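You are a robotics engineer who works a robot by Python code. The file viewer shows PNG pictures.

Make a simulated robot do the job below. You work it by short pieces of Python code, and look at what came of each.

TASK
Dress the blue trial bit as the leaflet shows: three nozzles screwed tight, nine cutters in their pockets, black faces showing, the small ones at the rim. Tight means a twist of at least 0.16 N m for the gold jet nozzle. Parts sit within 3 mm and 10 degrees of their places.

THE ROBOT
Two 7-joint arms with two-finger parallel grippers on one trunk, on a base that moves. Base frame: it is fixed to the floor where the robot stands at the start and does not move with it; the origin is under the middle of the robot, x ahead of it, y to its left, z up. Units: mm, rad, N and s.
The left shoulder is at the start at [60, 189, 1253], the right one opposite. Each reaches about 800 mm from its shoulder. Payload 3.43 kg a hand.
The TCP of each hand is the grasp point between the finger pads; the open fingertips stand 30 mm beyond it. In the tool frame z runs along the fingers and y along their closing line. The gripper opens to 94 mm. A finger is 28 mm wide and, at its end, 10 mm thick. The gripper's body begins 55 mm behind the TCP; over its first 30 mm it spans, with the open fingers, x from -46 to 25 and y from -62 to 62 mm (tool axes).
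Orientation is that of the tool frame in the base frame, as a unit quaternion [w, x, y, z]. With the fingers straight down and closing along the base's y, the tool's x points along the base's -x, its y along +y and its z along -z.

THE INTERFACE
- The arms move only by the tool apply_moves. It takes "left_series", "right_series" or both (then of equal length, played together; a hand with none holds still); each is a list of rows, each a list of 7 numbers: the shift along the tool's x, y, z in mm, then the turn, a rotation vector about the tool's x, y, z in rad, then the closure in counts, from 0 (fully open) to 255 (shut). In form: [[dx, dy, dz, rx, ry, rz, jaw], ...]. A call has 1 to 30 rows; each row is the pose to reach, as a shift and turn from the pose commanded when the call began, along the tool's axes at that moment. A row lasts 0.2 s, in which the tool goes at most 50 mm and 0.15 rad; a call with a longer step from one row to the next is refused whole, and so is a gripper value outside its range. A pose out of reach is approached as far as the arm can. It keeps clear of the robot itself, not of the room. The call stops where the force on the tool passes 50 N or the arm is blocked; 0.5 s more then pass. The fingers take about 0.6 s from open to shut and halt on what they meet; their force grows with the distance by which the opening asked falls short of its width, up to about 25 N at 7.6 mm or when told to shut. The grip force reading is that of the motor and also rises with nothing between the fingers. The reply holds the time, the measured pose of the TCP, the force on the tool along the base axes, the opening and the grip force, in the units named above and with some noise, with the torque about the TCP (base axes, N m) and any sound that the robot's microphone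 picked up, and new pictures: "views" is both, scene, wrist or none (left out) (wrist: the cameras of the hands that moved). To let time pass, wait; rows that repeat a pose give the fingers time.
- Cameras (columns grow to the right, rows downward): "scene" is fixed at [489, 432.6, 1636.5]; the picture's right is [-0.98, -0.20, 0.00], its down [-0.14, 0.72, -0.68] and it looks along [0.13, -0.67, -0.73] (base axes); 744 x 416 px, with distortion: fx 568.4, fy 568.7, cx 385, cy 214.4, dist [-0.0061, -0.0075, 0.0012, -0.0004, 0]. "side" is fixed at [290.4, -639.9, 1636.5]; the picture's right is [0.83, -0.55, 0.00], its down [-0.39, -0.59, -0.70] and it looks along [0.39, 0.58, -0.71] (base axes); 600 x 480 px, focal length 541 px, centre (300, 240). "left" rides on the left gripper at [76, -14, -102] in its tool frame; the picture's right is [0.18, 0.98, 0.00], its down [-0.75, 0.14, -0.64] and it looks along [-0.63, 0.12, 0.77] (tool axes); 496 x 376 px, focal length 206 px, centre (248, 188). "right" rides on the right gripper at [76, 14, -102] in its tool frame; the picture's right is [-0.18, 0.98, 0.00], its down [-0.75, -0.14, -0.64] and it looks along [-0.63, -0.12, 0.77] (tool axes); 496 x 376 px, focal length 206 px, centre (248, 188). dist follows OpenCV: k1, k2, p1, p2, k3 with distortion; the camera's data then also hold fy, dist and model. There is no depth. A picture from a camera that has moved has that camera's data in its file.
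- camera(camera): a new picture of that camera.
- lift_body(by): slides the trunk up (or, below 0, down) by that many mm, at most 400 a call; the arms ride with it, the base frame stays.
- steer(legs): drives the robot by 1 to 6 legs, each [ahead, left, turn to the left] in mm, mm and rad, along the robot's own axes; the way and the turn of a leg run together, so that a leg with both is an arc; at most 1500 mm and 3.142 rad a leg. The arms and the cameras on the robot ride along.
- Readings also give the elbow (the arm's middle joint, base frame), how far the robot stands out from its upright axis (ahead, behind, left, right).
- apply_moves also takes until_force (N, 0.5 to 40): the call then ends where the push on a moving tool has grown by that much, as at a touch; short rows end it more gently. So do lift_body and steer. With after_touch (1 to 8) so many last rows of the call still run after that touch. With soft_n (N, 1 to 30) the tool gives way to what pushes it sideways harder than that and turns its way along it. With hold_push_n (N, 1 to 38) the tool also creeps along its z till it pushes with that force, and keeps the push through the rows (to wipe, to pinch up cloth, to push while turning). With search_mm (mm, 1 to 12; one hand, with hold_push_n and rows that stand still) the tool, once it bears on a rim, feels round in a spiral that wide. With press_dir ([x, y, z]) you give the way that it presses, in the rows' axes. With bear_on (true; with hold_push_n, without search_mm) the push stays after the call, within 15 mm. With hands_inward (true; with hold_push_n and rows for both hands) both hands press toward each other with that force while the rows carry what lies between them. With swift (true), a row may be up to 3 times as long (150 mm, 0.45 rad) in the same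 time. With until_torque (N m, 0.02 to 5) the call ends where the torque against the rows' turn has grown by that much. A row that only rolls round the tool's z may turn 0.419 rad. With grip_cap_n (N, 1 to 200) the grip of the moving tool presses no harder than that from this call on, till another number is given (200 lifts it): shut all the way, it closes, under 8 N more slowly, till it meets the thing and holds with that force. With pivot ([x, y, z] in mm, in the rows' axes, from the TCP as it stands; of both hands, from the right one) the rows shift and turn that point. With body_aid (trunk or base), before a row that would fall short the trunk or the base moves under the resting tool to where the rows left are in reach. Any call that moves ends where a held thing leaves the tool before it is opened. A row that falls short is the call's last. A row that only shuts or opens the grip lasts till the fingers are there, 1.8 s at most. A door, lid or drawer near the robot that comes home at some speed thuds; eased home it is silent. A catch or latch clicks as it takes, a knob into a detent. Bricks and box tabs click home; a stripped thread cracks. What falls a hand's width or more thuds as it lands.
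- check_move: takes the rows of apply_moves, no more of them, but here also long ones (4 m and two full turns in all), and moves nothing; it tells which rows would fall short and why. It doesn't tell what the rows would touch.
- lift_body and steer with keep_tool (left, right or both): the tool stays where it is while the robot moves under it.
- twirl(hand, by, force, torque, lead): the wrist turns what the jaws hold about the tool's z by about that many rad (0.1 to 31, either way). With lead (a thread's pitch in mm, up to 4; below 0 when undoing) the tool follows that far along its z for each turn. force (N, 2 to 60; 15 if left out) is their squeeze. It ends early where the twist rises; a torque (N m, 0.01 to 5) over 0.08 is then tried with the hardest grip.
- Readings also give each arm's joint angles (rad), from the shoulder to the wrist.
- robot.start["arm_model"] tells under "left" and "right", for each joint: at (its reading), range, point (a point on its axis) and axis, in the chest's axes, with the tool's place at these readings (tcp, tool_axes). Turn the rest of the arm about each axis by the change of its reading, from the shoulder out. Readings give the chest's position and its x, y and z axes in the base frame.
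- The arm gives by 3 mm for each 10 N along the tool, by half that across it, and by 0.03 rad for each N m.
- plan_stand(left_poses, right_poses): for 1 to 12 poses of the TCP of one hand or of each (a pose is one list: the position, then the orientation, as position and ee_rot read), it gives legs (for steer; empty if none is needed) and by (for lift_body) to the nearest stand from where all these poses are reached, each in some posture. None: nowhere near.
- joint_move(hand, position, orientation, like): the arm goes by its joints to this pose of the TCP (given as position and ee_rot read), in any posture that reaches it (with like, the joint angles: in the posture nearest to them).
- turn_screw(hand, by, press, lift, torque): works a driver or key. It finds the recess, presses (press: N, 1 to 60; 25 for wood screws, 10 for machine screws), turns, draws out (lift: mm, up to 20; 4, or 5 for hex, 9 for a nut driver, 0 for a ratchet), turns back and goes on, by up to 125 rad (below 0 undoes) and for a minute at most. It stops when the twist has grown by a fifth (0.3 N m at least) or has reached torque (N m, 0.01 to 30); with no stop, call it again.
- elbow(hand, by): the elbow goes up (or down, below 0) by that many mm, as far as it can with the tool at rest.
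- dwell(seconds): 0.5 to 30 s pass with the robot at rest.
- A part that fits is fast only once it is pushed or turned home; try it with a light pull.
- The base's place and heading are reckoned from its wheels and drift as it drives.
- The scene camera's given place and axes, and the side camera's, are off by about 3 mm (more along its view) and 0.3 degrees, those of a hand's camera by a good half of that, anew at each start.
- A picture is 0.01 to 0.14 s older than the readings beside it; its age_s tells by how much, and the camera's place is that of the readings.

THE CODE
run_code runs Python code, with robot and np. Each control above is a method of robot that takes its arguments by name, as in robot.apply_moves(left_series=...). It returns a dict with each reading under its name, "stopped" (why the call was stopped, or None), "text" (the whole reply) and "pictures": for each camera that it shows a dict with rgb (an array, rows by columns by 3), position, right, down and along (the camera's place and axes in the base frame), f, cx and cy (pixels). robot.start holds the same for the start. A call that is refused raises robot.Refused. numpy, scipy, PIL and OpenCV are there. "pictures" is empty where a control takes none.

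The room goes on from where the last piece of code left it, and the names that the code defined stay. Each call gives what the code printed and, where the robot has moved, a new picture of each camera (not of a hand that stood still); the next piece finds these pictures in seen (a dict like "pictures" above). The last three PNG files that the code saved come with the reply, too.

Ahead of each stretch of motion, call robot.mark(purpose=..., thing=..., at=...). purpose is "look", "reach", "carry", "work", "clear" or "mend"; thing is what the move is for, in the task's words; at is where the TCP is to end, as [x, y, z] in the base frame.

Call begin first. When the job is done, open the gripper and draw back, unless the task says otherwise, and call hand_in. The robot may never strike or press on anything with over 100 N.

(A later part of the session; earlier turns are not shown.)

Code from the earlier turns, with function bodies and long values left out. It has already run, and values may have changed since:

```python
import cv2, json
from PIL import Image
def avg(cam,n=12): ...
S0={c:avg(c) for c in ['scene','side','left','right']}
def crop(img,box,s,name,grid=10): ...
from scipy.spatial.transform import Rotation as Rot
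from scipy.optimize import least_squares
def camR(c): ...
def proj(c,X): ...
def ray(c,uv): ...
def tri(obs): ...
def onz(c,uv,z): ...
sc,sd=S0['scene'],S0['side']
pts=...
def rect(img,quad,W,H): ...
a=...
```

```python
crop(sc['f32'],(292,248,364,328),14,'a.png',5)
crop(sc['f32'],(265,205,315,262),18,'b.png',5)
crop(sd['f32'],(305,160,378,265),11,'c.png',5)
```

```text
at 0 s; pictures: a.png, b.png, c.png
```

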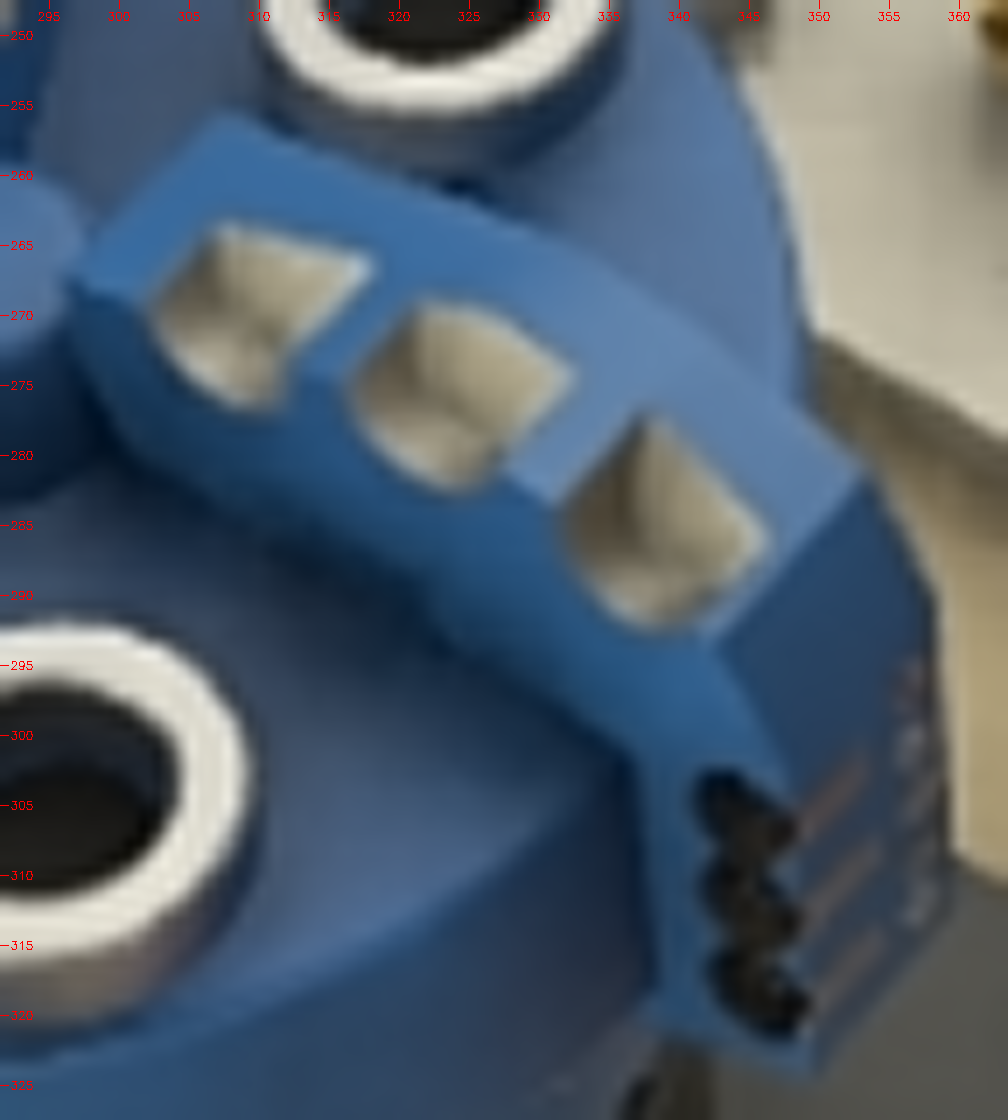

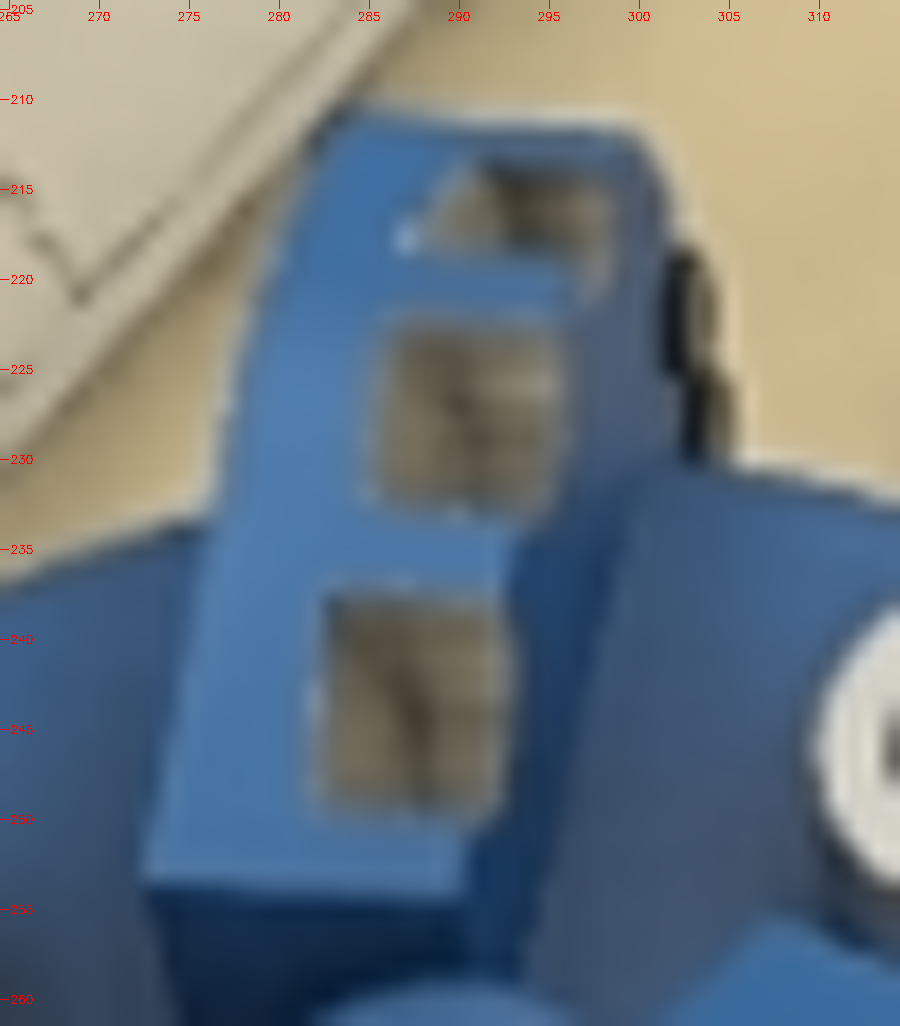

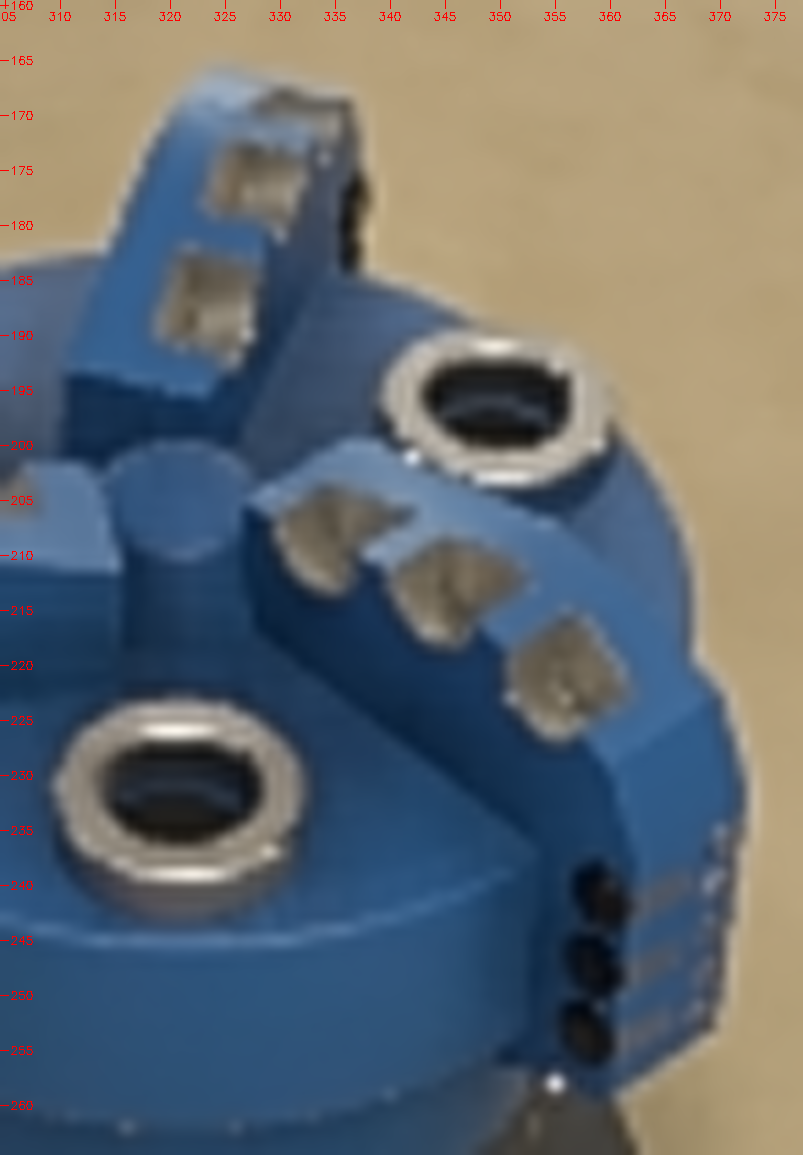

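```python
def adj(c,p):
    d=dict(c); R=Rot.from_rotvec(p[3:6]).as_matrix()
    d['position']=c['position']+p[:3]
    for k in('right','down','along'): d[k]=R@c[k]
    return d
# blade index: 0 -> az 295, 1 -> az 55, 2 -> az 175
sym={
'A':[('sc',2,(297,267.5)),('sc',0,(290.3,254.2)),('sd',0,(327,205)),('sd',1,(323.5,195.5)),('sc',1,(278,266.5)),('sd',2,(313,201.5))],
'B':[('sc',2,(307.7,255.8)),('sc',0,(272.5,253.3)),('sd',0,(336.5,199.3)),('sd',1,(310.5,193.5)),('sc',1,(284,279.5)),('sd',2,(315.5,211))],
'Cfront':[('sc',2,(342.3,293.5)),('sc',0,(299.5,211.7)),('sd',0,(360.3,228.5)),('sd',1,(336.3,168.7)),('sc',1,(222,285))],
'Cback':[('sc',2,(353,281.3)),('sc',0,(283.7,210.7)),('sd',0,(369,222)),('sd',1,(324.5,165.7))],
'boss':[('sc',0,(323,245.5)),('sd',0,(321,231.5)),('sc',1,(250,259.5)),('sd',1,(349.7,196.7)),('sc',2,(295,304.3)),('sd',2,(291.3,195.3))],
'p1_backin':[('sc',2,(307.5,263.3)),('sc',0,(281.7,249.5)),('sd',1,(318.5,190.3)),('sd',0,(334.5,203.7))],
'p1_backout':[('sc',2,(318.5,266.3)),('sc',0,(282.3,237.2)),('sd',1,(320,182)),('sd',0,(342.5,206))],
'p1_frontin':[('sc',2,(302,269.5)),('sc',0,(290.7,250)),('sd',0,(329.3,206.7))],
'p1_frontout':[('sc',2,(312.7,273)),('sc',0,(292.3,237.7)),('sd',0,(337,209.7)),('sd',1,(328.3,183.5))],
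'p2_backin':[('sc',2,(321.5,268.8)),('sc',0,(284.8,232.3)),('sd',1,(323,178.7)),('sd',0,(345.5,208.5))],
'p2_backout':[('sc',2,(332.7,274.3)),('sc',0,(286,222)),('sd',1,(324.7,172.3)),('sd',0,(352.5,212.3))],
'p2_frontin':[('sc',2,(316,274.7)),('sd',0,(340,211.7))],
'p2_frontout':[('sc',2,(327,280.7)),('sd',0,(347.7,216)),('sc',0,(295.3,222.3))],
'p3_backin':[('sc',2,(338,276.7)),('sc',0,(286.5,218.3)),('sd',0,(356.7,215.5))],
'p3_backout':[('sc',2,(346.7,286)),('sc',0,(290.3,213.3)),('sd',0,(362,222.3))],
'p3_frontin':[('sc',2,(331.3,283.7)),('sd',0,(350.3,219.5)),('sc',0,(296,218.7))],
}
free={'nozA':[('sc',(429.8,208.2)),('sd',(336.3,417.5)),('L',(97.6,134.2)),('R',(243.8,164.3))],
'nozB':[('sc',(369.9,239.8)),('sd',(346.5,343)),('R',(281.7,184.4))],
'nozC':[('sc',(406.3,259.4)),('sd',(301.2,349.7)),('R',(290.4,163.5))],
't1':[('sc',(413.3,306.8)),('sd',(267.5,339.5)),('R',(313.5,145.7))],
't2':[('sc',(384,168.3)),('sd',(447.7,456)),('L',(66.3,159.8)),('R',(213,193))],
't3':[('sc',(484.7,215)),('L',(74.8,80)),('R',(222.3,127))],
't4':[('sd',(395.5,319.3)),('R',(286,204.3))],
'ring1':[('sc',(380.7,190.5)),('sd',(412.2,421)),('L',(92.3,161)),('R',(232.6,188.2))],
'ring2':[('sc',(358.5,214)),('sd',(397.3,378.3)),('R',(255.7,191.9))]}
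base={'sc':sc,'sd':sd,'L':S0['left'],'R':S0['right']}
sk=list(sym);fk=list(free)
def b2w(bp,k,q):
    az=bp[2]+k*2*np.pi/3; er=np.array([np.cos(az),np.sin(az),0]); et=np.array([np.sin(az),-np.cos(az),0])
    q=np.array(q,float); return np.array([bp[0],bp[1],0])+q[...,0:1]*er+q[...,1:2]*et+q[...,2:3]*np.array([0,0,1.])
def unpack(x):
    cams={n:adj(base[n],x[6*i:6*i+6]) for i,n in enumerate(base)}
    bp=x[24:27]; sp=x[27:27+3*len(sk)].reshape(-1,3); fp=x[27+3*len(sk):].reshape(-1,3)
    return cams,bp,sp,fp
def res(x):
    cams,bp,sp,fp=unpack(x); r=[]
    for i,n in enumerate(base):
        s=1 if i<2 else .6
        r+=list(x[6*i:6*i+3]/(2.5*s))+list(x[6*i+3:6*i+6]/(.004*s))
    for q,k in zip(sp,sk):
        for c,b,uv in sym[k]: r+=list((proj(cams[c],b2w(bp,b,q))[0]-uv)/.4)
    for q,k in zip(fp,fk):
        for c,uv in free[k]: r+=list((proj(cams[c],q)[0]-uv)/.3)
    r.append((sp[0,1]-sp[2,1])/.1)
    return np.array(r)
x0=np.r_[np.zeros(24),729,-44,np.radians(295),np.tile([60,0,990.],len(sk)),np.concatenate([tri([(base[c],uv) for c,uv in free[k]])[0] for k in fk])]
o=least_squares(res,x0,loss='soft_l1',x_scale='jac'); cams,bp,sp,fp=unpack(o.x)
print(o.cost,len(o.fun)); print(o.x[:24].reshape(4,6)*[1,1,1,57.3,57.3,57.3]); print(bp[:2],np.degrees(bp[2]))
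for q,k in zip(sp,sk): print(k,q,[np.round(proj(cams[c],b2w(bp,b,q))[0]-uv,1).tolist() for c,b,uv in sym[k]])
for q,k in zip(fp,fk): print(k,q,[np.round(proj(cams[c],q)[0]-uv,1).tolist() for c,uv in free[k]])
```

```text
70.60745044194569 211
[[ 1.97 -2.02 -2.74 -0.01  0.25  0.2 ]
 [-1.79 -7.18  0.96  0.24  0.1   0.24]
 [-1.96  0.47 -0.03  0.03  0.09 -0.1 ]
 [ 1.82  1.27  0.38  0.08 -0.16  0.04]]
[727.26 -42.22] 277.2455655023348
A [ 15.74  -0.18 984.28] [[-0.3, -0.0], [-0.1, 0.0], [-0.4, -0.0], [-0.3, -0.2], [-0.1, -0.0], [-0.7, 0.3]]
B [ 15.14 -25.64 983.92] [[0.0, 0.2], [0.5, 0.3], [0.1, -0.4], [-0.4, -0.8], [0.1, -0.1], [-0.1, 0.1]]
Cfront [ 98.07  -0.18 986.53] [[0.0, -0.1], [0.5, 0.7], [-1.5, -0.5], [-0.1, -0.3], [-0.9, 0.7]]
Cback [ 98.58 -24.76 986.97] [[0.2, 0.1], [0.7, 0.3], [-0.0, -0.4], [-0.3, -0.2]]
boss [ 47.3   42.48 968.96] [[0.1, 0.7], [-0.5, -0.5], [-0.1, 0.1], [-0.1, -0.6], [0.3, 0.2], [0.1, -0.0]]
p1_backin [ 23.78 -13.9  985.08] [[-0.4, 0.1], [0.3, -0.4], [-1.0, 0.5], [0.6, -0.1]]
p1_backout [ 42.76 -16.07 990.27] [[-0.5, -0.2], [0.3, -0.2], [-0.4, 0.2], [0.9, 0.2]]
p1_frontin [ 23.64  -1.05 984.48] [[-0.7, -0.0], [-0.1, -0.1], [0.6, 0.2]]
p1_frontout [ 43.08  -1.25 990.48] [[-1.1, 0.0], [0.2, -0.4], [0.5, 0.1], [-1.1, 0.2]]
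p2_backin [ 50.99 -13.67 992.32] [[-0.1, 0.2], [0.3, -0.3], [-0.8, 0.3], [0.2, -0.2]]
p2_backout [ 69.81 -15.07 993.87] [[-0.3, -0.6], [0.5, 0.0], [-0.1, 0.1], [1.2, 0.4]]
p2_frontin [ 48.83  -3.15 988.75] [[-0.3, 0.0], [0.4, 0.0]]
p2_frontout [ 70.34  -1.43 993.75] [[-0.3, -0.3], [0.7, 0.4], [0.1, 0.0]]
p3_backin [ 78.4  -16.3  992.41] [[-0.1, -0.2], [0.4, 0.2], [0.9, 0.0]]
p3_backout [ 94.45 -14.32 986.96] [[-0.3, -0.9], [0.2, 0.0], [1.1, 0.8]]
p3_frontin [ 78.41  -1.29 992.56] [[-0.0, -0.1], [1.2, -0.2], [0.6, 0.3]]
nozA [ 554.69 -340.44  829.38] [[0.2, -0.0], [-0.0, 0.0], [0.2, 0.2], [-0.1, 0.0]]
nozB [ 651.94 -237.05  829.39] [[0.1, 0.1], [0.0, 0.0], [-0.0, 0.2]]
nozC [ 577.43 -204.97  829.71] [[0.2, 0.0], [0.1, 0.1], [0.3, 0.1]]
t1 [ 550.83 -131.7   793.51] [[0.1, 0.0], [0.2, -0.2], [-0.1, -0.3]]
t2 [ 675.13 -474.87  793.1 ] [[-0.5, -0.3], [-0.1, -0.0], [-0.0, -0.3], [0.1, -0.2]]
t3 [ 446.84 -378.56  793.87] [[-0.3, -0.2], [-0.0, -0.5], [0.2, -0.0]]
t4 [ 778.79 -227.05  793.26] [[0.0, -0.1], [-0.1, -0.1]]
ring1 [ 665.85 -401.46  796.3 ] [[0.1, 0.1], [-0.1, 0.2], [-0.1, 0.4], [0.2, 0.2]]
ring2 [ 696.82 -327.17  795.83] [[-0.3, -0.1], [-0.3, 0.1], [-0.1, 0.1]]
at 0 s; pictures: none, as the robot has not moved
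```

```python
from scipy.ndimage import map_coordinates, gaussian_filter
from scipy.optimize import minimize
ZT=793.4
cut0={ # scene uv, side uv, black-face hint in side picture
'c1':((452,231),(301.7,428),(296,428.5)),
'c2':((429,249),(301.8,390.5),(297.5,386.5)),
'c3':((403.5,236.3),(334.3,385),(331,380)),
'c4':((396,219.5),(359.7,397),(364,399.5)),
'c5':((377.7,225),(367,378),(368,373)),
'c6':((398.3,204.8),(376,414.5),(371.5,417)),
'c7':((378,201),(397,402.7),(402.5,402)),
'c8':((345,228.3),(385.5,352),(386,356)),
'c9':((342,246.3),(368.5,336),(370,332))}
def cyl_edges(C,a,r,L,campos,n=40):
    a=a/np.linalg.norm(a); e1=np.cross(a,[0,0,1.]); 
    if np.linalg.norm(e1)<1e-3: e1=np.array([1.,0,0])
    e1/=np.linalg.norm(e1); e2=np.cross(a,e1)
    th=np.linspace(0,2*np.pi,n,endpoint=False); N=np.outer(np.cos(th),e1)+np.outer(np.sin(th),e2); T=-np.outer(np.sin(th),e1)+np.outer(np.cos(th),e2)
    P=[];D=[];K=[]
    for s in(1,-1):
        c=C+s*a*L/2; p=c+r*N
        facev=(campos-c)@(s*a)>0; sidev=((campos-p)*N).sum(1)>0
        m=sidev|facev
        P.append(p[m]);D.append(T[m]);K.append(np.where((sidev&facev)[m],0,1))
    v=campos-C; v=v-(v@a)*a; d=np.linalg.norm(v); v/=d; w=np.cross(a,v)
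    for s in(1,-1):
        nn=v*r/d+s*w*np.sqrt(1-(r/d)**2); k=max(3,int(n*L/(2*np.pi*r)))
        P.append(C+r*nn+np.outer(np.linspace(-.45,.45,k)*L,a));D.append(np.tile(a,(k,1)));K.append(np.ones(k))
    return np.vstack(P),np.vstack(D),np.concatenate(K)
def prep(c,sig=.5):
    g=c['f32'] if 'f32' in c else c['rgb'].astype(np.float32)
    c['g']=gaussian_filter(g.mean(2),sig); return c
def edge_score(c,P,D,h=.6,signed=None):
    u=proj(c,P); t=proj(c,P+.2*D)-u; ln=np.linalg.norm(t,axis=1); t/=ln[:,None]+1e-9; n=np.c_[-t[:,1],t[:,0]]
    if signed is not None: n*=np.sign(((u-signed)*n).sum(1))[:,None]
    f=lambda q: map_coordinates(c['g'],[q[:,1],q[:,0]],order=1,mode='nearest')
    g=f(u+h*n)-f(u-h*n)
    return g,ln
def overlay(c,box,s,curves,name=None,grid=10):
    im=crop(c['f32'] if 'f32' in c else c['rgb'],box,s,None,grid)
    for P,col in curves:
        for u in proj(c,P):
            cv2.circle(im,(int((u[0]-box[0]+.5)*s),int((u[1]-box[1]+.5)*s)),1,col,-1)
    if name: Image.fromarray(im).save(name)
    return im
for c in cams.values(): prep(c)
def cscore(C,yaw,r,L,cs):
    a=np.array([np.cos(yaw),np.sin(yaw),0]); s=0
    for c in cs:
        P,D,K=cyl_edges(C,a,r,L,c['position'])
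        g,ln=edge_score(c,P,D,signed=proj(c,C)[0]); g=np.where(K>0,g,.5*abs(g)); g=np.sign(g)*np.sqrt(abs(g))
        s+=(g*ln).sum()/ln.sum()
    return s
CUT={}
for k,(a,b,h) in cut0.items():
    C,_=tri([(cams['sc'],a),(cams['sd'],b)]); d=onz(cams['sd'],h,C[2])-C; y0=np.arctan2(d[1],d[0])
    best=None
    for dy in(-.3,0,.3):
      for r0 in (8,9.5):
        f=lambda p:-cscore(p[:3],p[3]/10,p[4],p[5],[cams['sc'],cams['sd']])
        p0=np.r_[C,(y0+dy)*10,r0,16]
        o2=minimize(f,p0,method='Nelder-Mead',options=dict(initial_simplex=np.vstack([p0,p0+np.eye(6)*.8]),xatol=.02,fatol=1e-3))
        if best is None or o2.fun<best.fun: best=o2
    p=best.x; CUT[k]=dict(C=p[:3],yaw=p[3]/10,r=p[4],L=p[5]); print(k,p[:3],round(np.degrees(p[3]/10)%360),p[4:],round(best.fun,2))
def cutcurves(c):
    out=[]
    for k,v in CUT.items():
        a=np.array([np.cos(v['yaw']),np.sin(v['yaw']),0]); out.append((cyl_edges(v['C'],a,v['r'],v['L'],c['position'])[0],(0,255,0))); out.append((v['C']+np.outer(np.linspace(8,18,10),a),(255,0,0)))
    return out
overlay(cams['sc'],(325,180,470,270),8,cutcurves(cams['sc']),'a.png');overlay(cams['sd'],(285,322,415,442),8,cutcurves(cams['sd']),'b.png');
```

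```text
c1 [ 506.05 -313.82  803.05] 155 [ 9.8 15.7] -10.05
c2 [ 543.   -259.33  803.7 ] 106 [ 9.48 14.98] -12.12
c3 [ 595.48 -280.87  803.23] 89 [ 9.32 15.1 ] -12.42
c4 [ 618.32 -322.19  802.  ] 296 [ 7.88 16.16] -11.4
c5 [ 650.28 -300.86  802.17] 44 [ 7.91 15.04] -11.73
c6 [ 621.27 -361.87  803.15] 181 [ 9.51 15.26] -11.63
c7 [ 663.31 -364.81  803.86] 338 [10.04 15.26] -10.8
c8 [ 711.34 -276.85  803.29] 243 [ 9.44 15.17] -12.34
c9 [ 705.79 -234.45  803.06] 39 [ 8.07 13.96] -9.39
at 0 s; pictures: a.png, b.png
```

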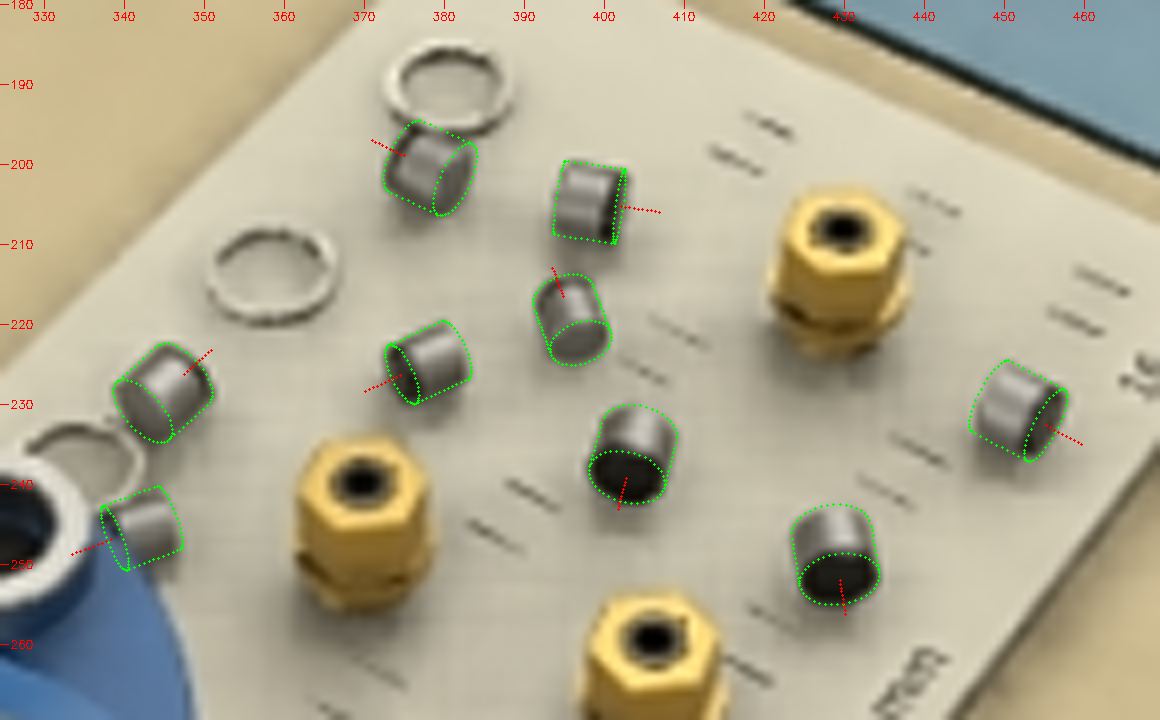

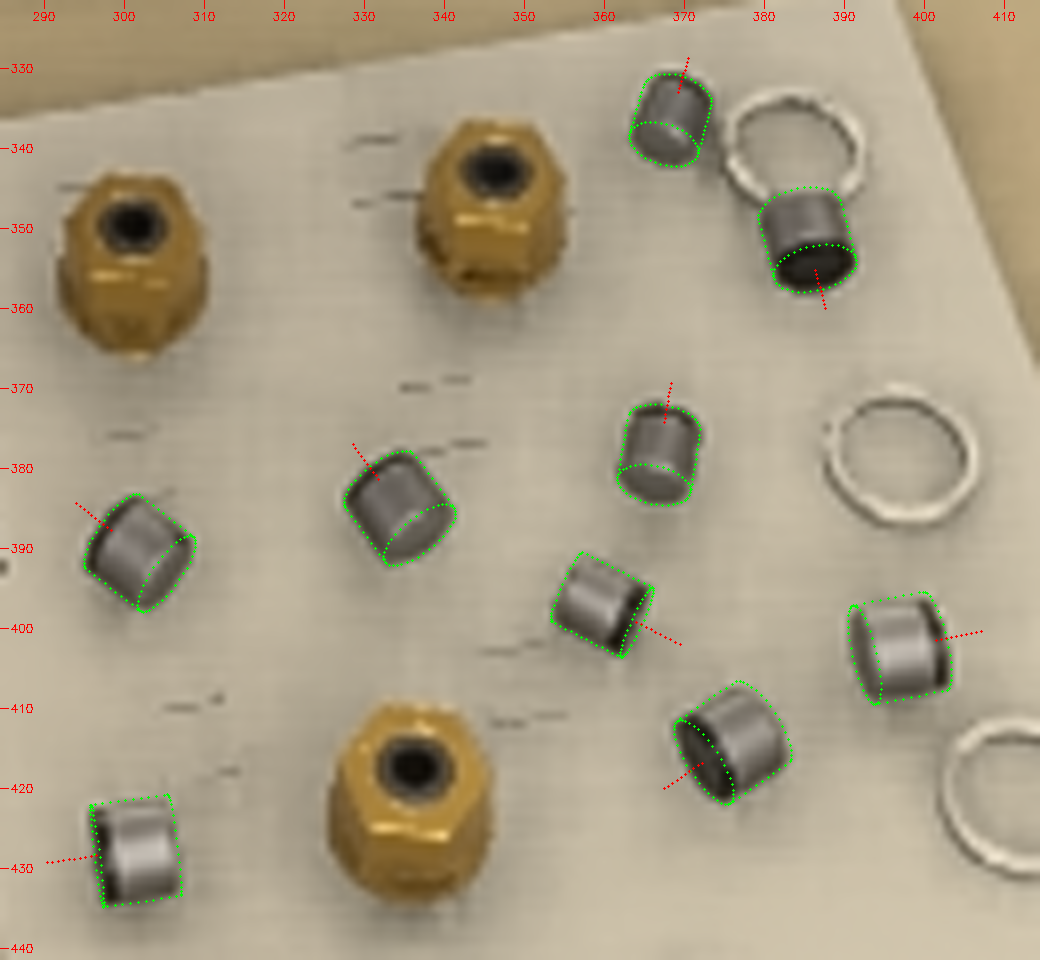

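```python
def circ(C,r,n=48,R=np.eye(3)):
    th=np.linspace(0,2*np.pi,n,endpoint=False)
    return np.array(C)+r*np.c_[np.cos(th),np.sin(th),0*th]@R.T, np.c_[-np.sin(th),np.cos(th),0*th]@R.T
def hexe(C,af,yaw,n=7):
    P=[];D=[]
    for i in range(6):
        a=yaw+i*np.pi/3; nn=np.array([np.cos(a),np.sin(a),0]); t=np.array([-np.sin(a),np.cos(a),0])
        P.append(C+nn*af/2+np.outer(np.linspace(-.42,.42,n)*af/np.sqrt(3),t)); D.append(np.tile(t,(n,1)))
    return np.vstack(P),np.vstack(D)
NOZ={}
for k in('nozA','nozB','nozC'):
    C=fp[fk.index(k)]; best=[]
    for yaw in np.radians(np.arange(0,60,1.)):
        for af in np.arange(24,31,.5):
            P,D=hexe(C,af,yaw); s=0
            for c in(cams['sc'],cams['sd']):
                g,ln=edge_score(c,P,D); s+=np.sqrt(abs(g)).mean()
            best.append((s,yaw,af))
    s,yaw,af=max(best); NOZ[k]=dict(C=C,yaw=yaw,af=af); print(k,C,np.degrees(yaw),af)
def nozcurves():
    out=[]
    for k,v in NOZ.items():
        out+=[(hexe(v['C'],v['af'],v['yaw'])[0],(255,0,0)),(circ(v['C']-[0,0,20],16.5,30)[0],(0,0,255)),(circ(v['C']-[0,0,36],11,24)[0],(0,255,0))]
    return out
overlay(cams['sc'],(355,195,445,282),11,nozcurves(),'a.png');overlay(cams['sd'],(285,330,365,440),9,nozcurves(),'b.png');
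bo=sp[sk.index('boss')]
cv_=[(circ(b2w(bp,k,bo),r)[0],(255,0,0)) for k in range(3) for r in(12,18.5)]
overlay(cams['sc'],(230,230,345,330),9,cv_,'c.png')
AM=robot.start['arm_model']
def fk_(arm,q,all=False):
    m=AM[arm]; R=np.eye(3); t=np.zeros(3); pts=[]
    for i in range(7):
        p=np.array(m['point'][i]); a=np.array(m['axis'][i]); a/=np.linalg.norm(a)
        pts.append(R@p+t)
        Ri=Rot.from_rotvec(a*(q[i]-m['at'][i])).as_matrix(); t=R@(p-Ri@p)+t; R=R@Ri
    out=(R@np.array(m['tcp'])+t, R@np.array(m['tool_axes']).T)
    return out+(pts,) if all else out
print(fk_('left',robot.start['left_joint angles']))
```

```text
nozA [ 554.69 -340.44  829.38] 47.0 28.0
nozB [ 651.94 -237.05  829.39] 52.0 26.5
nozC [ 577.43 -204.97  829.71] 49.0 25.5
(array([348.23,  -7.69, -57.71]), array([[-1., -0.,  0.],
       [-0.,  1., -0.],
       [-0., -0., -1.]]))
at 0 s; pictures: a.png, b.png, c.png
```

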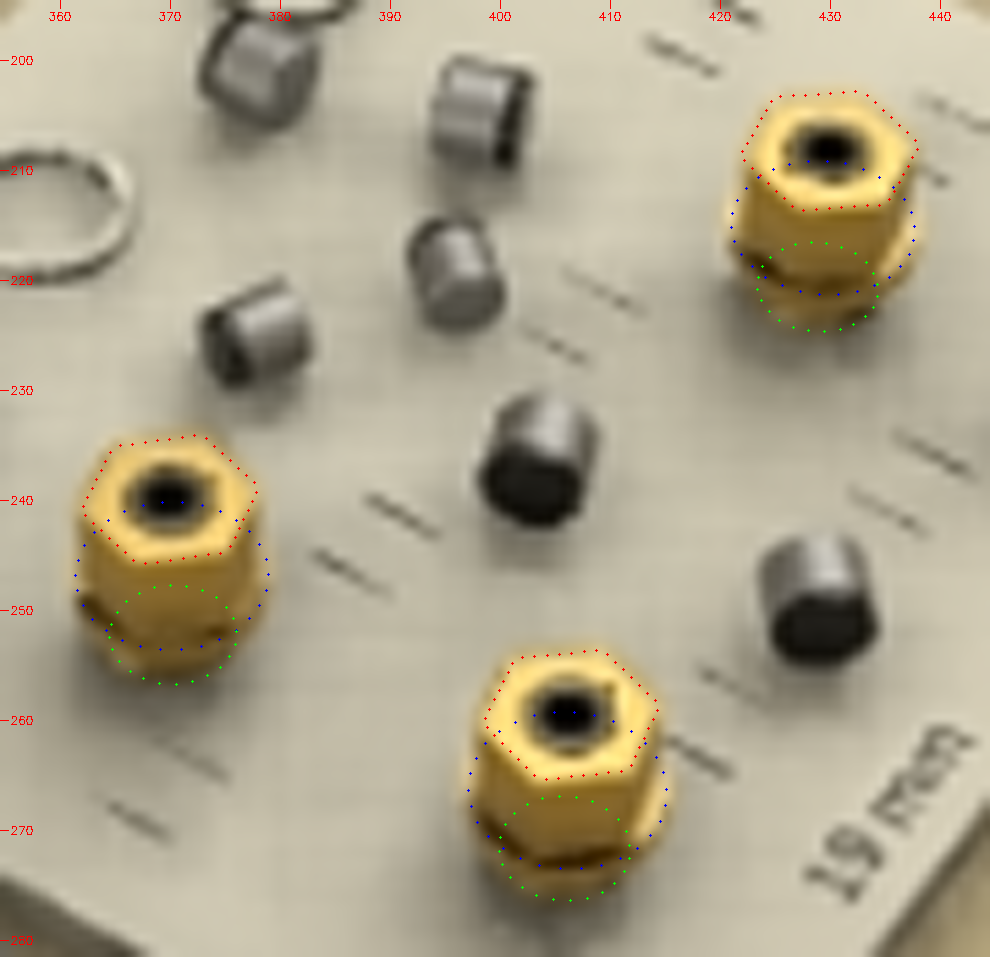

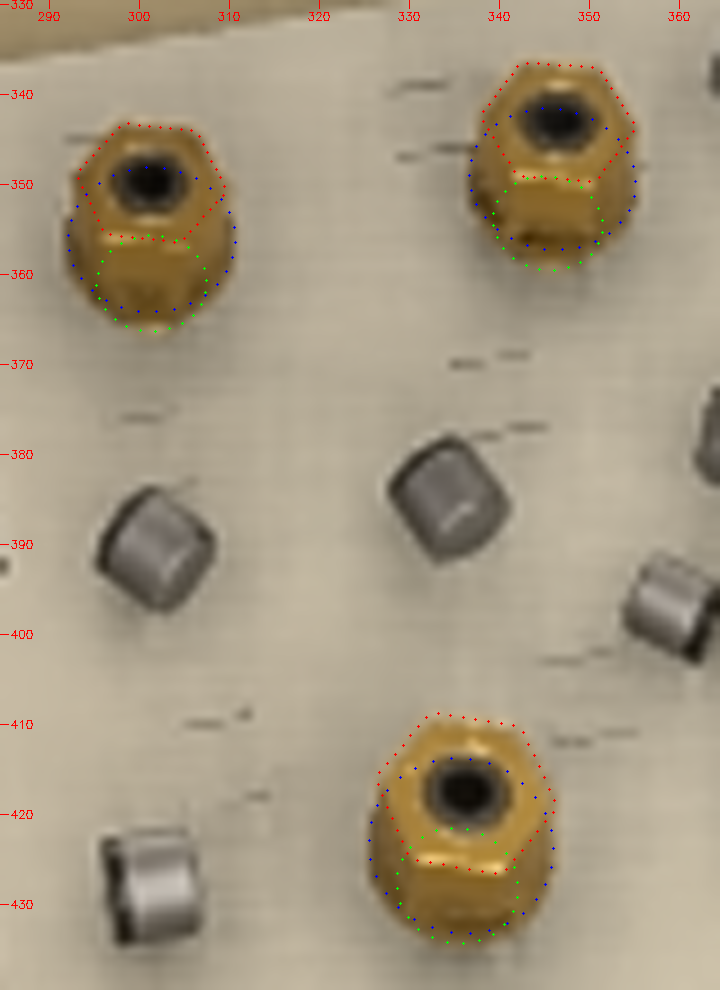

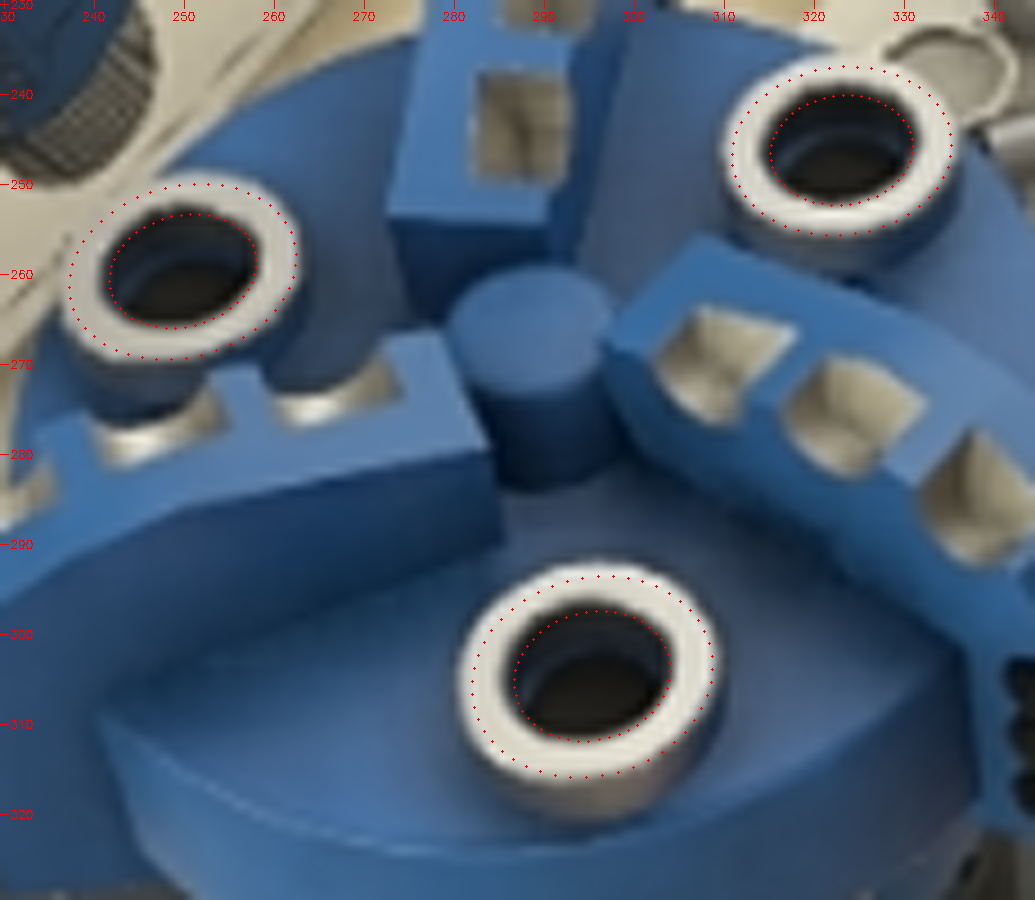

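```python
Z=np.array([0,0,1.])
def Rdown(psi):
    "fingers down, tool y at azimuth psi"
    y=np.array([np.cos(psi),np.sin(psi),0]); z=-Z; return np.c_[np.cross(y,z),y,z]
def bladeax(bp,k):
    az=bp[2]+k*2*np.pi/3; return np.array([np.cos(az),np.sin(az),0]),np.array([np.sin(az),-np.cos(az),0])
def pocketR(bp,k,roll,sgn,rake=np.radians(20)):
    er,et=bladeax(bp,k); a=np.cos(rake)*et+np.sin(rake)*Z; u=-np.sin(rake)*et+np.cos(rake)*Z
    up=np.cos(roll)*u+np.sin(roll)*er; y=sgn*a; z=-up; return np.c_[np.cross(y,z),y,z]
RNG=np.array(AM['left']['range'])
def ik(arm,p,R,q0,free7=True):
    rg=np.array(AM[arm]['range']).copy()
    if free7: rg[6]=[-7,7]
    mid=rg.mean(1)
    def f(q):
        pp,RR=fk_(arm,q); m=np.minimum(q-rg[:,0],rg[:,1]-q)
        return np.r_[(pp-p),300*Rot.from_matrix(RR@R.T).as_rotvec(),3*np.maximum(0,.35-m)]
    o=least_squares(f,np.clip(q0,rg[:,0]+1e-3,rg[:,1]-1e-3),bounds=(rg[:,0],rg[:,1]),max_nfev=60)
    m=np.minimum(o.x-rg[:,0],rg[:,1]-o.x)
    return o.x,np.linalg.norm(o.fun[:6]),m.min()
nrm=np.array([.917,-.4]); tan=np.array([.4,.917])
def uv2xy(u,v): return (u+494)*nrm+v*tan
poses={}
for k in('c1','c7','c8'): poses[k]=(CUT[k]['C']+[0,0,32],Rdown(1.0))
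poses['c1hi']=(CUT['c1']['C']+[0,0,200],Rdown(1.0))
for k in range(3):
    poses['boss%d'%k]=(b2w(bp,k,bo)+[0,0,70],Rdown(1.))
    for j,(r,ro) in enumerate([(33,-15),(86.5,18)]):
        R=pocketR(bp,k,np.radians(ro),1); poses['b%dp%d'%(k,j)]=(b2w(bp,k,[r,-8,990])-R[:,2]*50,R)
def test(u,v,h,zc):
    xy=uv2xy(u,v); Rb=Rot.from_euler('z',h).as_matrix(); out={}
    for k,(p,R) in poses.items():
        pl=Rb.T@(p-np.r_[xy,zc]); q0=np.array(AM['left']['at']); q0[0]=np.arctan2(pl[1]-189,pl[0]-59)
        Rl=Rb.T@R; q0[6]=q0[0]*-1+ (np.arctan2(Rl[1,1],Rl[0,1])-np.pi/2+np.pi)%(2*np.pi)-np.pi
        q,e,m=ik('left',pl,Rl,q0); out[k]=(round(e,1),round(m,2),round(q[4],2))
    return xy,out
for u,v,h,zc in[(-330,30,-60,1253),(-330,30,-60,1350),(-290,50,-60,1300),(-290,80,-70,1350)]:
    print(u,v,h,zc,*test(u,v,np.radians(h),zc))
for uv in[(78,444),(105,447),(130,478),(10,478)]: print([onz(cams['sd'],uv,z)[:2] for z in(200,300,400)])
```

```text
-330 30 -60 1253 [162.39 -38.09] {'c1': (np.float64(0.0), np.float64(0.75), np.float64(-0.01)), 'c7': (np.float64(0.0), np.float64(0.44), np.float64(-0.0)), 'c8': (np.float64(0.0), np.float64(0.55), np.float64(-0.0)), 'c1hi': (np.float64(0.0), np.float64(0.65), np.float64(-0.0)), 'boss0': (np.float64(0.0), np.float64(0.56), np.float64(-0.0)), 'b0p0': (np.float64(0.6), np.float64(0.0), np.float64(0.37)), 'b0p1': (np.float64(50.9), np.float64(0.0), np.float64(-0.13)), 'boss1': (np.float64(0.0), np.float64(0.35), np.float64(-0.0)), 'b1p0': (np.float64(0.0), np.float64(0.56), np.float64(-0.62)), 'b1p1': (np.float64(0.0), np.float64(0.06), np.float64(0.56)), 'boss2': (np.float64(0.0), np.float64(0.57), np.float64(-0.0)), 'b2p0': (np.float64(0.0), np.float64(0.2), np.float64(-0.51)), 'b2p1': (np.float64(0.0), np.float64(0.35), np.float64(-2.31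))}
-330 30 -60 1350 [162.39 -38.09] {'c1': (np.float64(0.0), np.float64(0.71), np.float64(-0.02)), 'c7': (np.float64(0.0), np.float64(0.38), np.float64(-0.0)), 'c8': (np.float64(0.0), np.float64(0.5), np.float64(-0.0)), 'c1hi': (np.float64(0.0), np.float64(0.76), np.float64(-0.0)), 'boss0': (np.float64(0.0), np.float64(0.7), np.float64(-0.01)), 'b0p0': (np.float64(0.0), np.float64(0.14), np.float64(0.42)), 'b0p1': (np.float64(29.9), np.float64(0.0), np.float64(-0.13)), 'boss1': (np.float64(0.0), np.float64(0.51), np.float64(-0.0)), 'b1p0': (np.float64(0.0), np.float64(0.62), np.float64(-0.26)), 'b1p1': (np.float64(0.0), np.float64(0.18), np.float64(0.63)), 'boss2': (np.float64(0.0), np.float64(0.69), np.float64(-0.01)), 'b2p0': (np.float64(0.0), np.float64(0.35), np.float64(-0.62)), 'b2p1': (np.float64(0.0), np.float64(0.53), np.float64(0.51))}
-290 50 -60 1300 [207.07 -35.75] {'c1': (np.float64(0.0), np.float64(0.78), np.float64(0.02)), 'c7': (np.float64(0.0), np.float64(0.55), np.float64(-0.0)), 'c8': (np.float64(0.0), np.float64(0.65), np.float64(-0.0)), 'c1hi': (np.float64(0.0), np.float64(0.66), np.float64(-0.0)), 'boss0': (np.float64(0.0), np.float64(0.63), np.float64(-0.0)), 'b0p0': (np.float64(0.0), np.float64(0.21), np.float64(0.46)), 'b0p1': (np.float64(17.5), np.float64(0.0), np.float64(-0.11)), 'boss1': (np.float64(0.0), np.float64(0.56), np.float64(-0.0)), 'b1p0': (np.float64(0.0), np.float64(0.52), np.float64(-0.27)), 'b1p1': (np.float64(0.0), np.float64(0.24), np.float64(0.67)), 'boss2': (np.float64(0.0), np.float64(0.66), np.float64(-0.0)), 'b2p0': (np.float64(0.0), np.float64(0.35), np.float64(-0.6)), 'b2p1': (np.float64(0.0), np.float64(0.35), np.float64(-2.46))}
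-290 80 -70 1350 [219.07  -8.24] {'c1': (np.float64(0.0), np.float64(0.76), np.float64(0.01)), 'c7': (np.float64(0.0), np.float64(0.54), np.float64(-0.0)), 'c8': (np.float64(0.0), np.float64(0.63), np.float64(-0.0)), 'c1hi': (np.float64(0.0), np.float64(0.7), np.float64(-0.01)), 'boss0': (np.float64(0.0), np.float64(0.67), np.float64(-0.02)), 'b0p0': (np.float64(0.0), np.float64(0.32), np.float64(0.52)), 'b0p1': (np.float64(0.0), np.float64(0.02), np.float64(-0.11)), 'boss1': (np.float64(0.0), np.float64(0.71), np.float64(-0.0)), 'b1p0': (np.float64(0.0), np.float64(0.56), np.float64(-0.22)), 'b1p1': (np.float64(0.0), np.float64(0.33), np.float64(0.76)), 'boss2': (np.float64(0.0), np.float64(0.66), np.float64(-0.02)), 'b2p0': (np.float64(0.0), np.float64(0.45), np.float64(-0.71)), 'b2p1': (np.float64(0.0), np.float64(0.35), np.float64(0.57))}
[array([128.57, 223.45]), array([139.7 , 162.89]), array([150.83, 102.33])]
[array([187.37, 174.78]), array([194.41, 117.61]), array([201.46,  60.43])]
[array([214.22,  58.42]), array([219.39,   9.34]), array([224.57, -39.74])]
[array([-47.82, 230.72]), array([-24.42, 169.65]), array([ -1.01, 108.59])]
at 0 s; pictures: none, as the robot has not moved
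```

```python
for u,v,h,zc in[(-265,70,-70,1253),(-265,70,-70,1320),(-265,70,-70,1380),(-255,50,-70,1360),(-255,50,-80,1360),(-265,30,-70,1380)]:
    xy,out=test(u,v,np.radians(h),zc); print(u,v,h,zc,xy,' '.join('%s:%.0f/%.2f'%(k,e,m) for k,(e,m,_) in out.items()))
def quat(R):
    q=Rot.from_matrix(R).as_quat(); return [q[3],q[0],q[1],q[2]]
print(robot.plan_stand(left_poses=[list(p)+quat(R) for k,(p,R) in list(poses.items())[1:]])['text'])
# bench legs
for n,uv in {'leg1':(452,400),'leg2':(466,381)}.items(): print(n,onz(cams['sc'],uv,0))
print(onz(cams['L'],(305,133),0),onz(cams['L'],(160,29),0),onz(cams['R'],(381,103),0),onz(cams['R'],(221,64),0))
```

```text
-265 70 -70 1253 [237.99 -27.41] c1:0/0.78 c7:0/0.69 c8:0/0.74 c1hi:0/0.65 boss0:0/0.43 b0p0:0/0.20 b0p1:8/0.00 boss1:0/0.55 b1p0:0/0.35 b1p1:0/0.20 boss2:0/0.42 b2p0:0/0.35 b2p1:0/0.09
-265 70 -70 1320 [237.99 -27.41] c1:0/0.80 c7:0/0.64 c8:0/0.71 c1hi:0/0.69 boss0:0/0.49 b0p0:0/0.33 b0p1:0/0.07 boss1:0/0.68 b1p0:0/0.46 b1p1:0/0.31 boss2:0/0.49 b2p0:0/0.47 b2p1:0/0.35
-265 70 -70 1380 [237.99 -27.41] c1:0/0.75 c7:0/0.56 c8:0/0.65 c1hi:0/0.70 boss0:0/0.70 b0p0:0/0.37 b0p1:0/0.14 boss1:0/0.76 b1p0:0/0.60 b1p1:0/0.35 boss2:0/0.70 b2p0:0/0.53 b2p1:0/0.37
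-255 50 -70 1360 [239.16 -49.75] c1:0/0.80 c7:0/0.64 c8:0/0.70 c1hi:0/0.70 boss0:0/0.71 b0p0:0/0.35 b0p1:0/0.16 boss1:0/0.72 b1p0:0/0.58 b1p1:0/0.32 boss2:0/0.69 b2p0:0/0.54 b2p1:0/0.45
-255 50 -80 1360 [239.16 -49.75] c1:0/0.86 c7:0/0.69 c8:0/0.73 c1hi:0/0.74 boss0:0/0.67 b0p0:0/0.35 b0p1:0/0.19 boss1:0/0.73 b1p0:0/0.46 b1p1:0/0.26 boss2:0/0.53 b2p0:0/0.55 b2p1:0/0.43
-265 30 -70 1380 [221.99 -64.09] c1:0/0.80 c7:0/0.61 c8:0/0.67 c1hi:0/0.70 boss0:0/0.71 b0p0:0/0.34 b0p1:0/0.14 boss1:0/0.74 b1p0:0/0.71 b1p1:0/0.28 boss2:0/0.71 b2p0:0/0.52 b2p1:0/0.52
legs: [[225.0, -150.0, 0.0], [0.0, 0.0, -1.047]]
by: 100.0
leg1 [ 437.91 -357.15    0.  ]
leg2 [ 402.95 -427.17    0.  ]
[792.32 464.8    0.  ] [ 399.54 -444.49    0.  ] [799.93 480.95   0.  ] [ 408.26 -453.35    0.  ]
at 0 s; pictures: scene, side
```

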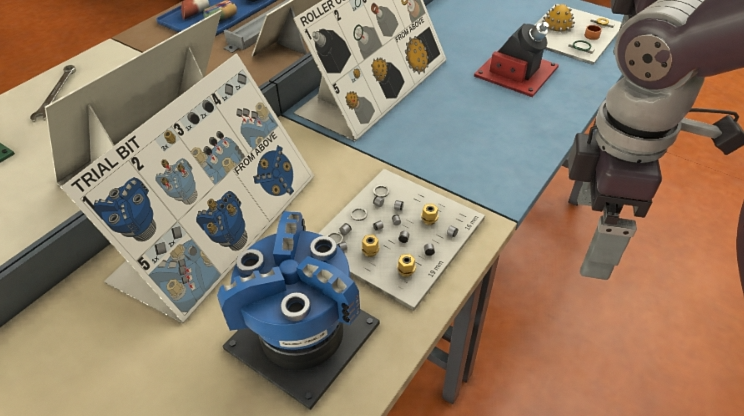

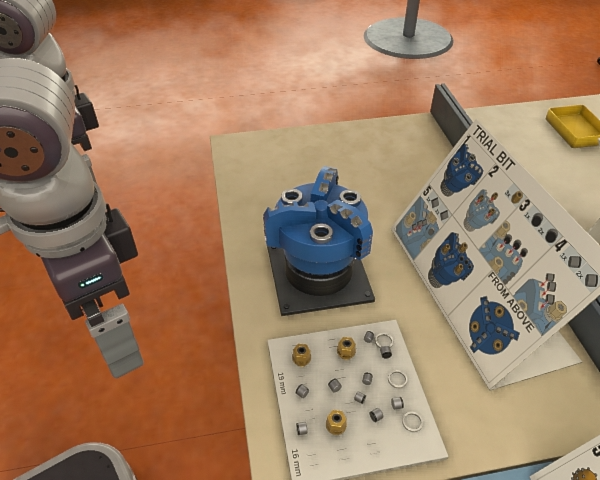

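```python
robot.mark(purpose='reach',thing='gold jet nozzle',at=[350,-378,1304])
r=robot.steer(legs=[[239,106,-1.222]]); print(r['text'])
if not r['stopped']:
    r=robot.lift_body(by=110); print(r['text'])
```

```text
time_s: 3.6
left_position: [365.3, -375.5, 1194.8]
left_ee_rot: [0.0, 0.558, 0.83, 0.001]
left_wrist_force: [-0.3, -0.8, -0.1]
left_wrist_torque: [0.03, -0.03, 0.0]
left_width: 93.9
left_gripper_force: 0.0
left_joint angles: [-0.599, 0.202, 0.154, 1.904, 0.0, 0.881, 0.599]
left_elbow: [415.2, -148.9, 1545.5]
right_position: [93.4, -435.3, 1233.9]
right_ee_rot: [-0.001, 0.557, 0.83, 0.001]
right_wrist_force: [-0.7, 0.1, -0.1]
right_wrist_torque: [0.01, 0.04, 0.05]
right_width: 94.0
right_gripper_force: 0.1
right_joint angles: [0.37, -0.133, 0.164, 2.162, 0.0, 0.948, -0.37]
right_elbow: [89.2, -192.8, 1566.9]
trunk travel left (down, up): [-825.0, 165.0]
robot x, y, heading: [240.3, -46.1, -1.181]
stands out: [403.0, 251.0, 279.0, 345.0]
chest position: [241.7, -48.6, 1252.5]
chest axes: [[0.3783, -0.9257, -0.0002], [0.9257, 0.3783, 0.0009], [-0.0007, -0.0005, 1.0]]
time_s: 5.5
left_position: [365.5, -377.0, 1303.9]
left_ee_rot: [0.0, 0.558, 0.83, 0.001]
left_wrist_force: [-0.1, -0.3, 0.3]
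left_wrist_torque: [0.01, 0.03, 0.03]
left_width: 93.9
left_gripper_force: 0.0
left_joint angles: [-0.599, 0.204, 0.15, 1.909, 0.0, 0.88, 0.6]
left_elbow: [412.2, -149.8, 1656.2]
right_position: [94.0, -435.3, 1342.4]
right_ee_rot: [-0.001, 0.557, 0.83, 0.001]
right_wrist_force: [-0.7, -0.3, 0.1]
right_wrist_torque: [0.01, -0.01, -0.02]
right_width: 94.0
right_gripper_force: 0.0
right_joint angles: [0.368, -0.133, 0.168, 2.162, 0.0, 0.944, -0.368]
right_elbow: [89.8, -196.7, 1678.2]
trunk travel left (down, up): [-935.0, 55.0]
robot x, y, heading: [240.3, -46.0, -1.181]
stands out: [404.0, 251.0, 279.0, 345.0]
chest position: [240.6, -49.6, 1363.4]
chest axes: [[0.3786, -0.9256, -0.001], [0.9256, 0.3786, 0.0008], [-0.0004, -0.0012, 1.0]]
at 6 s; pictures: scene, right, left, side
```

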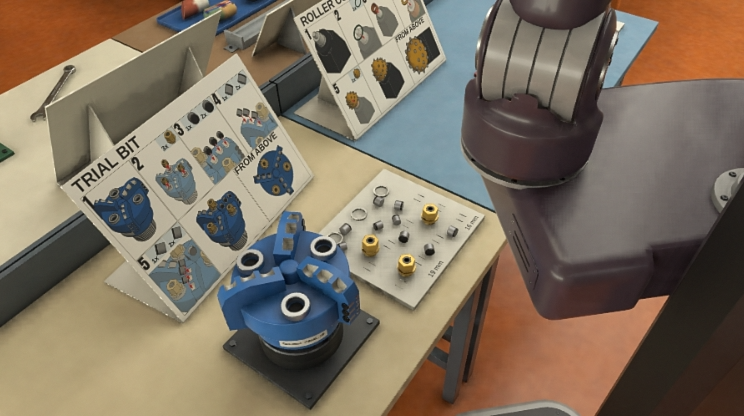

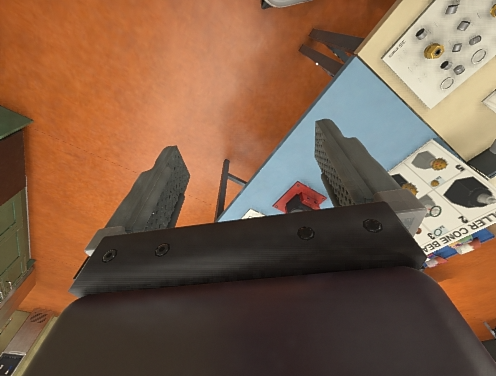

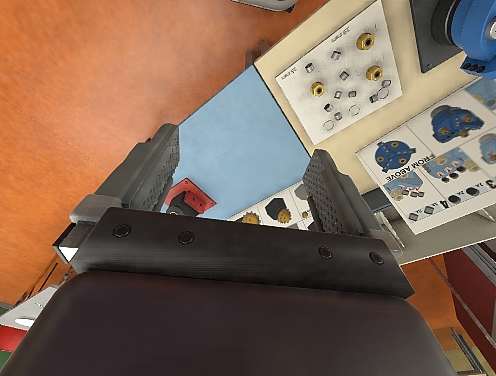

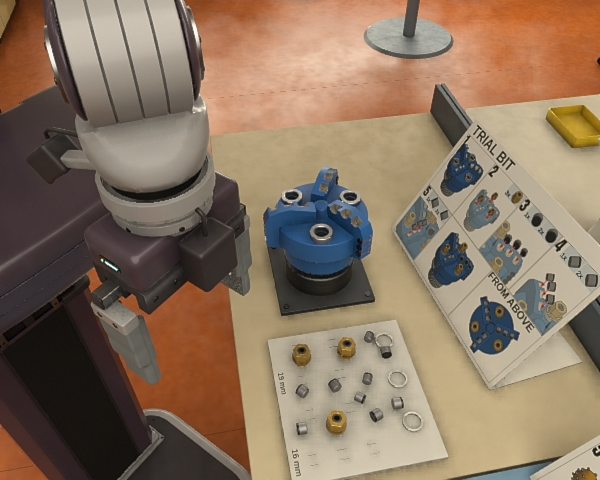

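```python
def Rq(q): return Rot.from_quat([q[1],q[2],q[3],q[0]]).as_matrix()
def shot(cam='left',n=8):
    acc=None;ps=[];Rs=[];cp=[];cR=[];ws=[];fs=[]
    for i in range(n):
        r=robot.camera(camera=cam); p=r['pictures'][cam]
        acc=p['rgb'].astype(float) if acc is None else acc+p['rgb']
        cp.append(p['position']); cR.append(camR(p).T)
        if 'left_position' in r: ps.append(r['left_position']); Rs.append(Rq(r['left_ee_rot'])); ws.append(r['left_width']); fs.append(r['left_wrist_force'])
    q=dict(p); q['f32']=(acc/n).astype(np.float32); q['rgb']=np.clip(acc/n+.5,0,255).astype(np.uint8)
    q['position']=np.mean(cp,0); M=Rot.from_matrix(np.array(cR)).mean().as_matrix(); q['right'],q['down'],q['along']=M.T
    q['sd_pos']=np.std(cp,0); q['keys']=list(r)
    if ps: q['tp']=np.mean(ps,0); q['tR']=Rot.from_matrix(np.array(Rs)).mean().as_matrix(); q['w']=np.mean(ws); q['F']=np.mean(fs,0)
    return prep(q)
V={}
V['start']=prep(S0['left'])
V['v1']=v=shot(); print(v['keys'],v['sd_pos'],v['position'])
last=r
tp=np.array(r['left_position']);tR=Rq(r['left_ee_rot'])
print(tR.T@(v['position']-tp),(tR.T@camR(v).T).T)
def worldcurves(c):
    out=cutcurves(c)+[(hexe(v['C'],26,np.radians(50))[0],(255,0,0)) for v in NOZ.values()]
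    T=[fp[fk.index(k)] for k in('t1','t3','t2','t4')]
    for i in range(4): out.append((np.linspace(T[i],T[(i+1)%4],40),(255,0,255)))
    return out
overlay(v,(265,0,420,150),7,worldcurves(v),'a.png');
```

```text
['stopped', 'text', 'taken', 'pictures'] [0. 0. 0.] [ 322.5 -311.5 1405.3]
[  77.    -14.93 -101.34] [[ 0.19  0.98 -0.  ]
 [-0.75  0.14 -0.64]
 [-0.63  0.12  0.77]]
at 6 s; pictures: a.png
```

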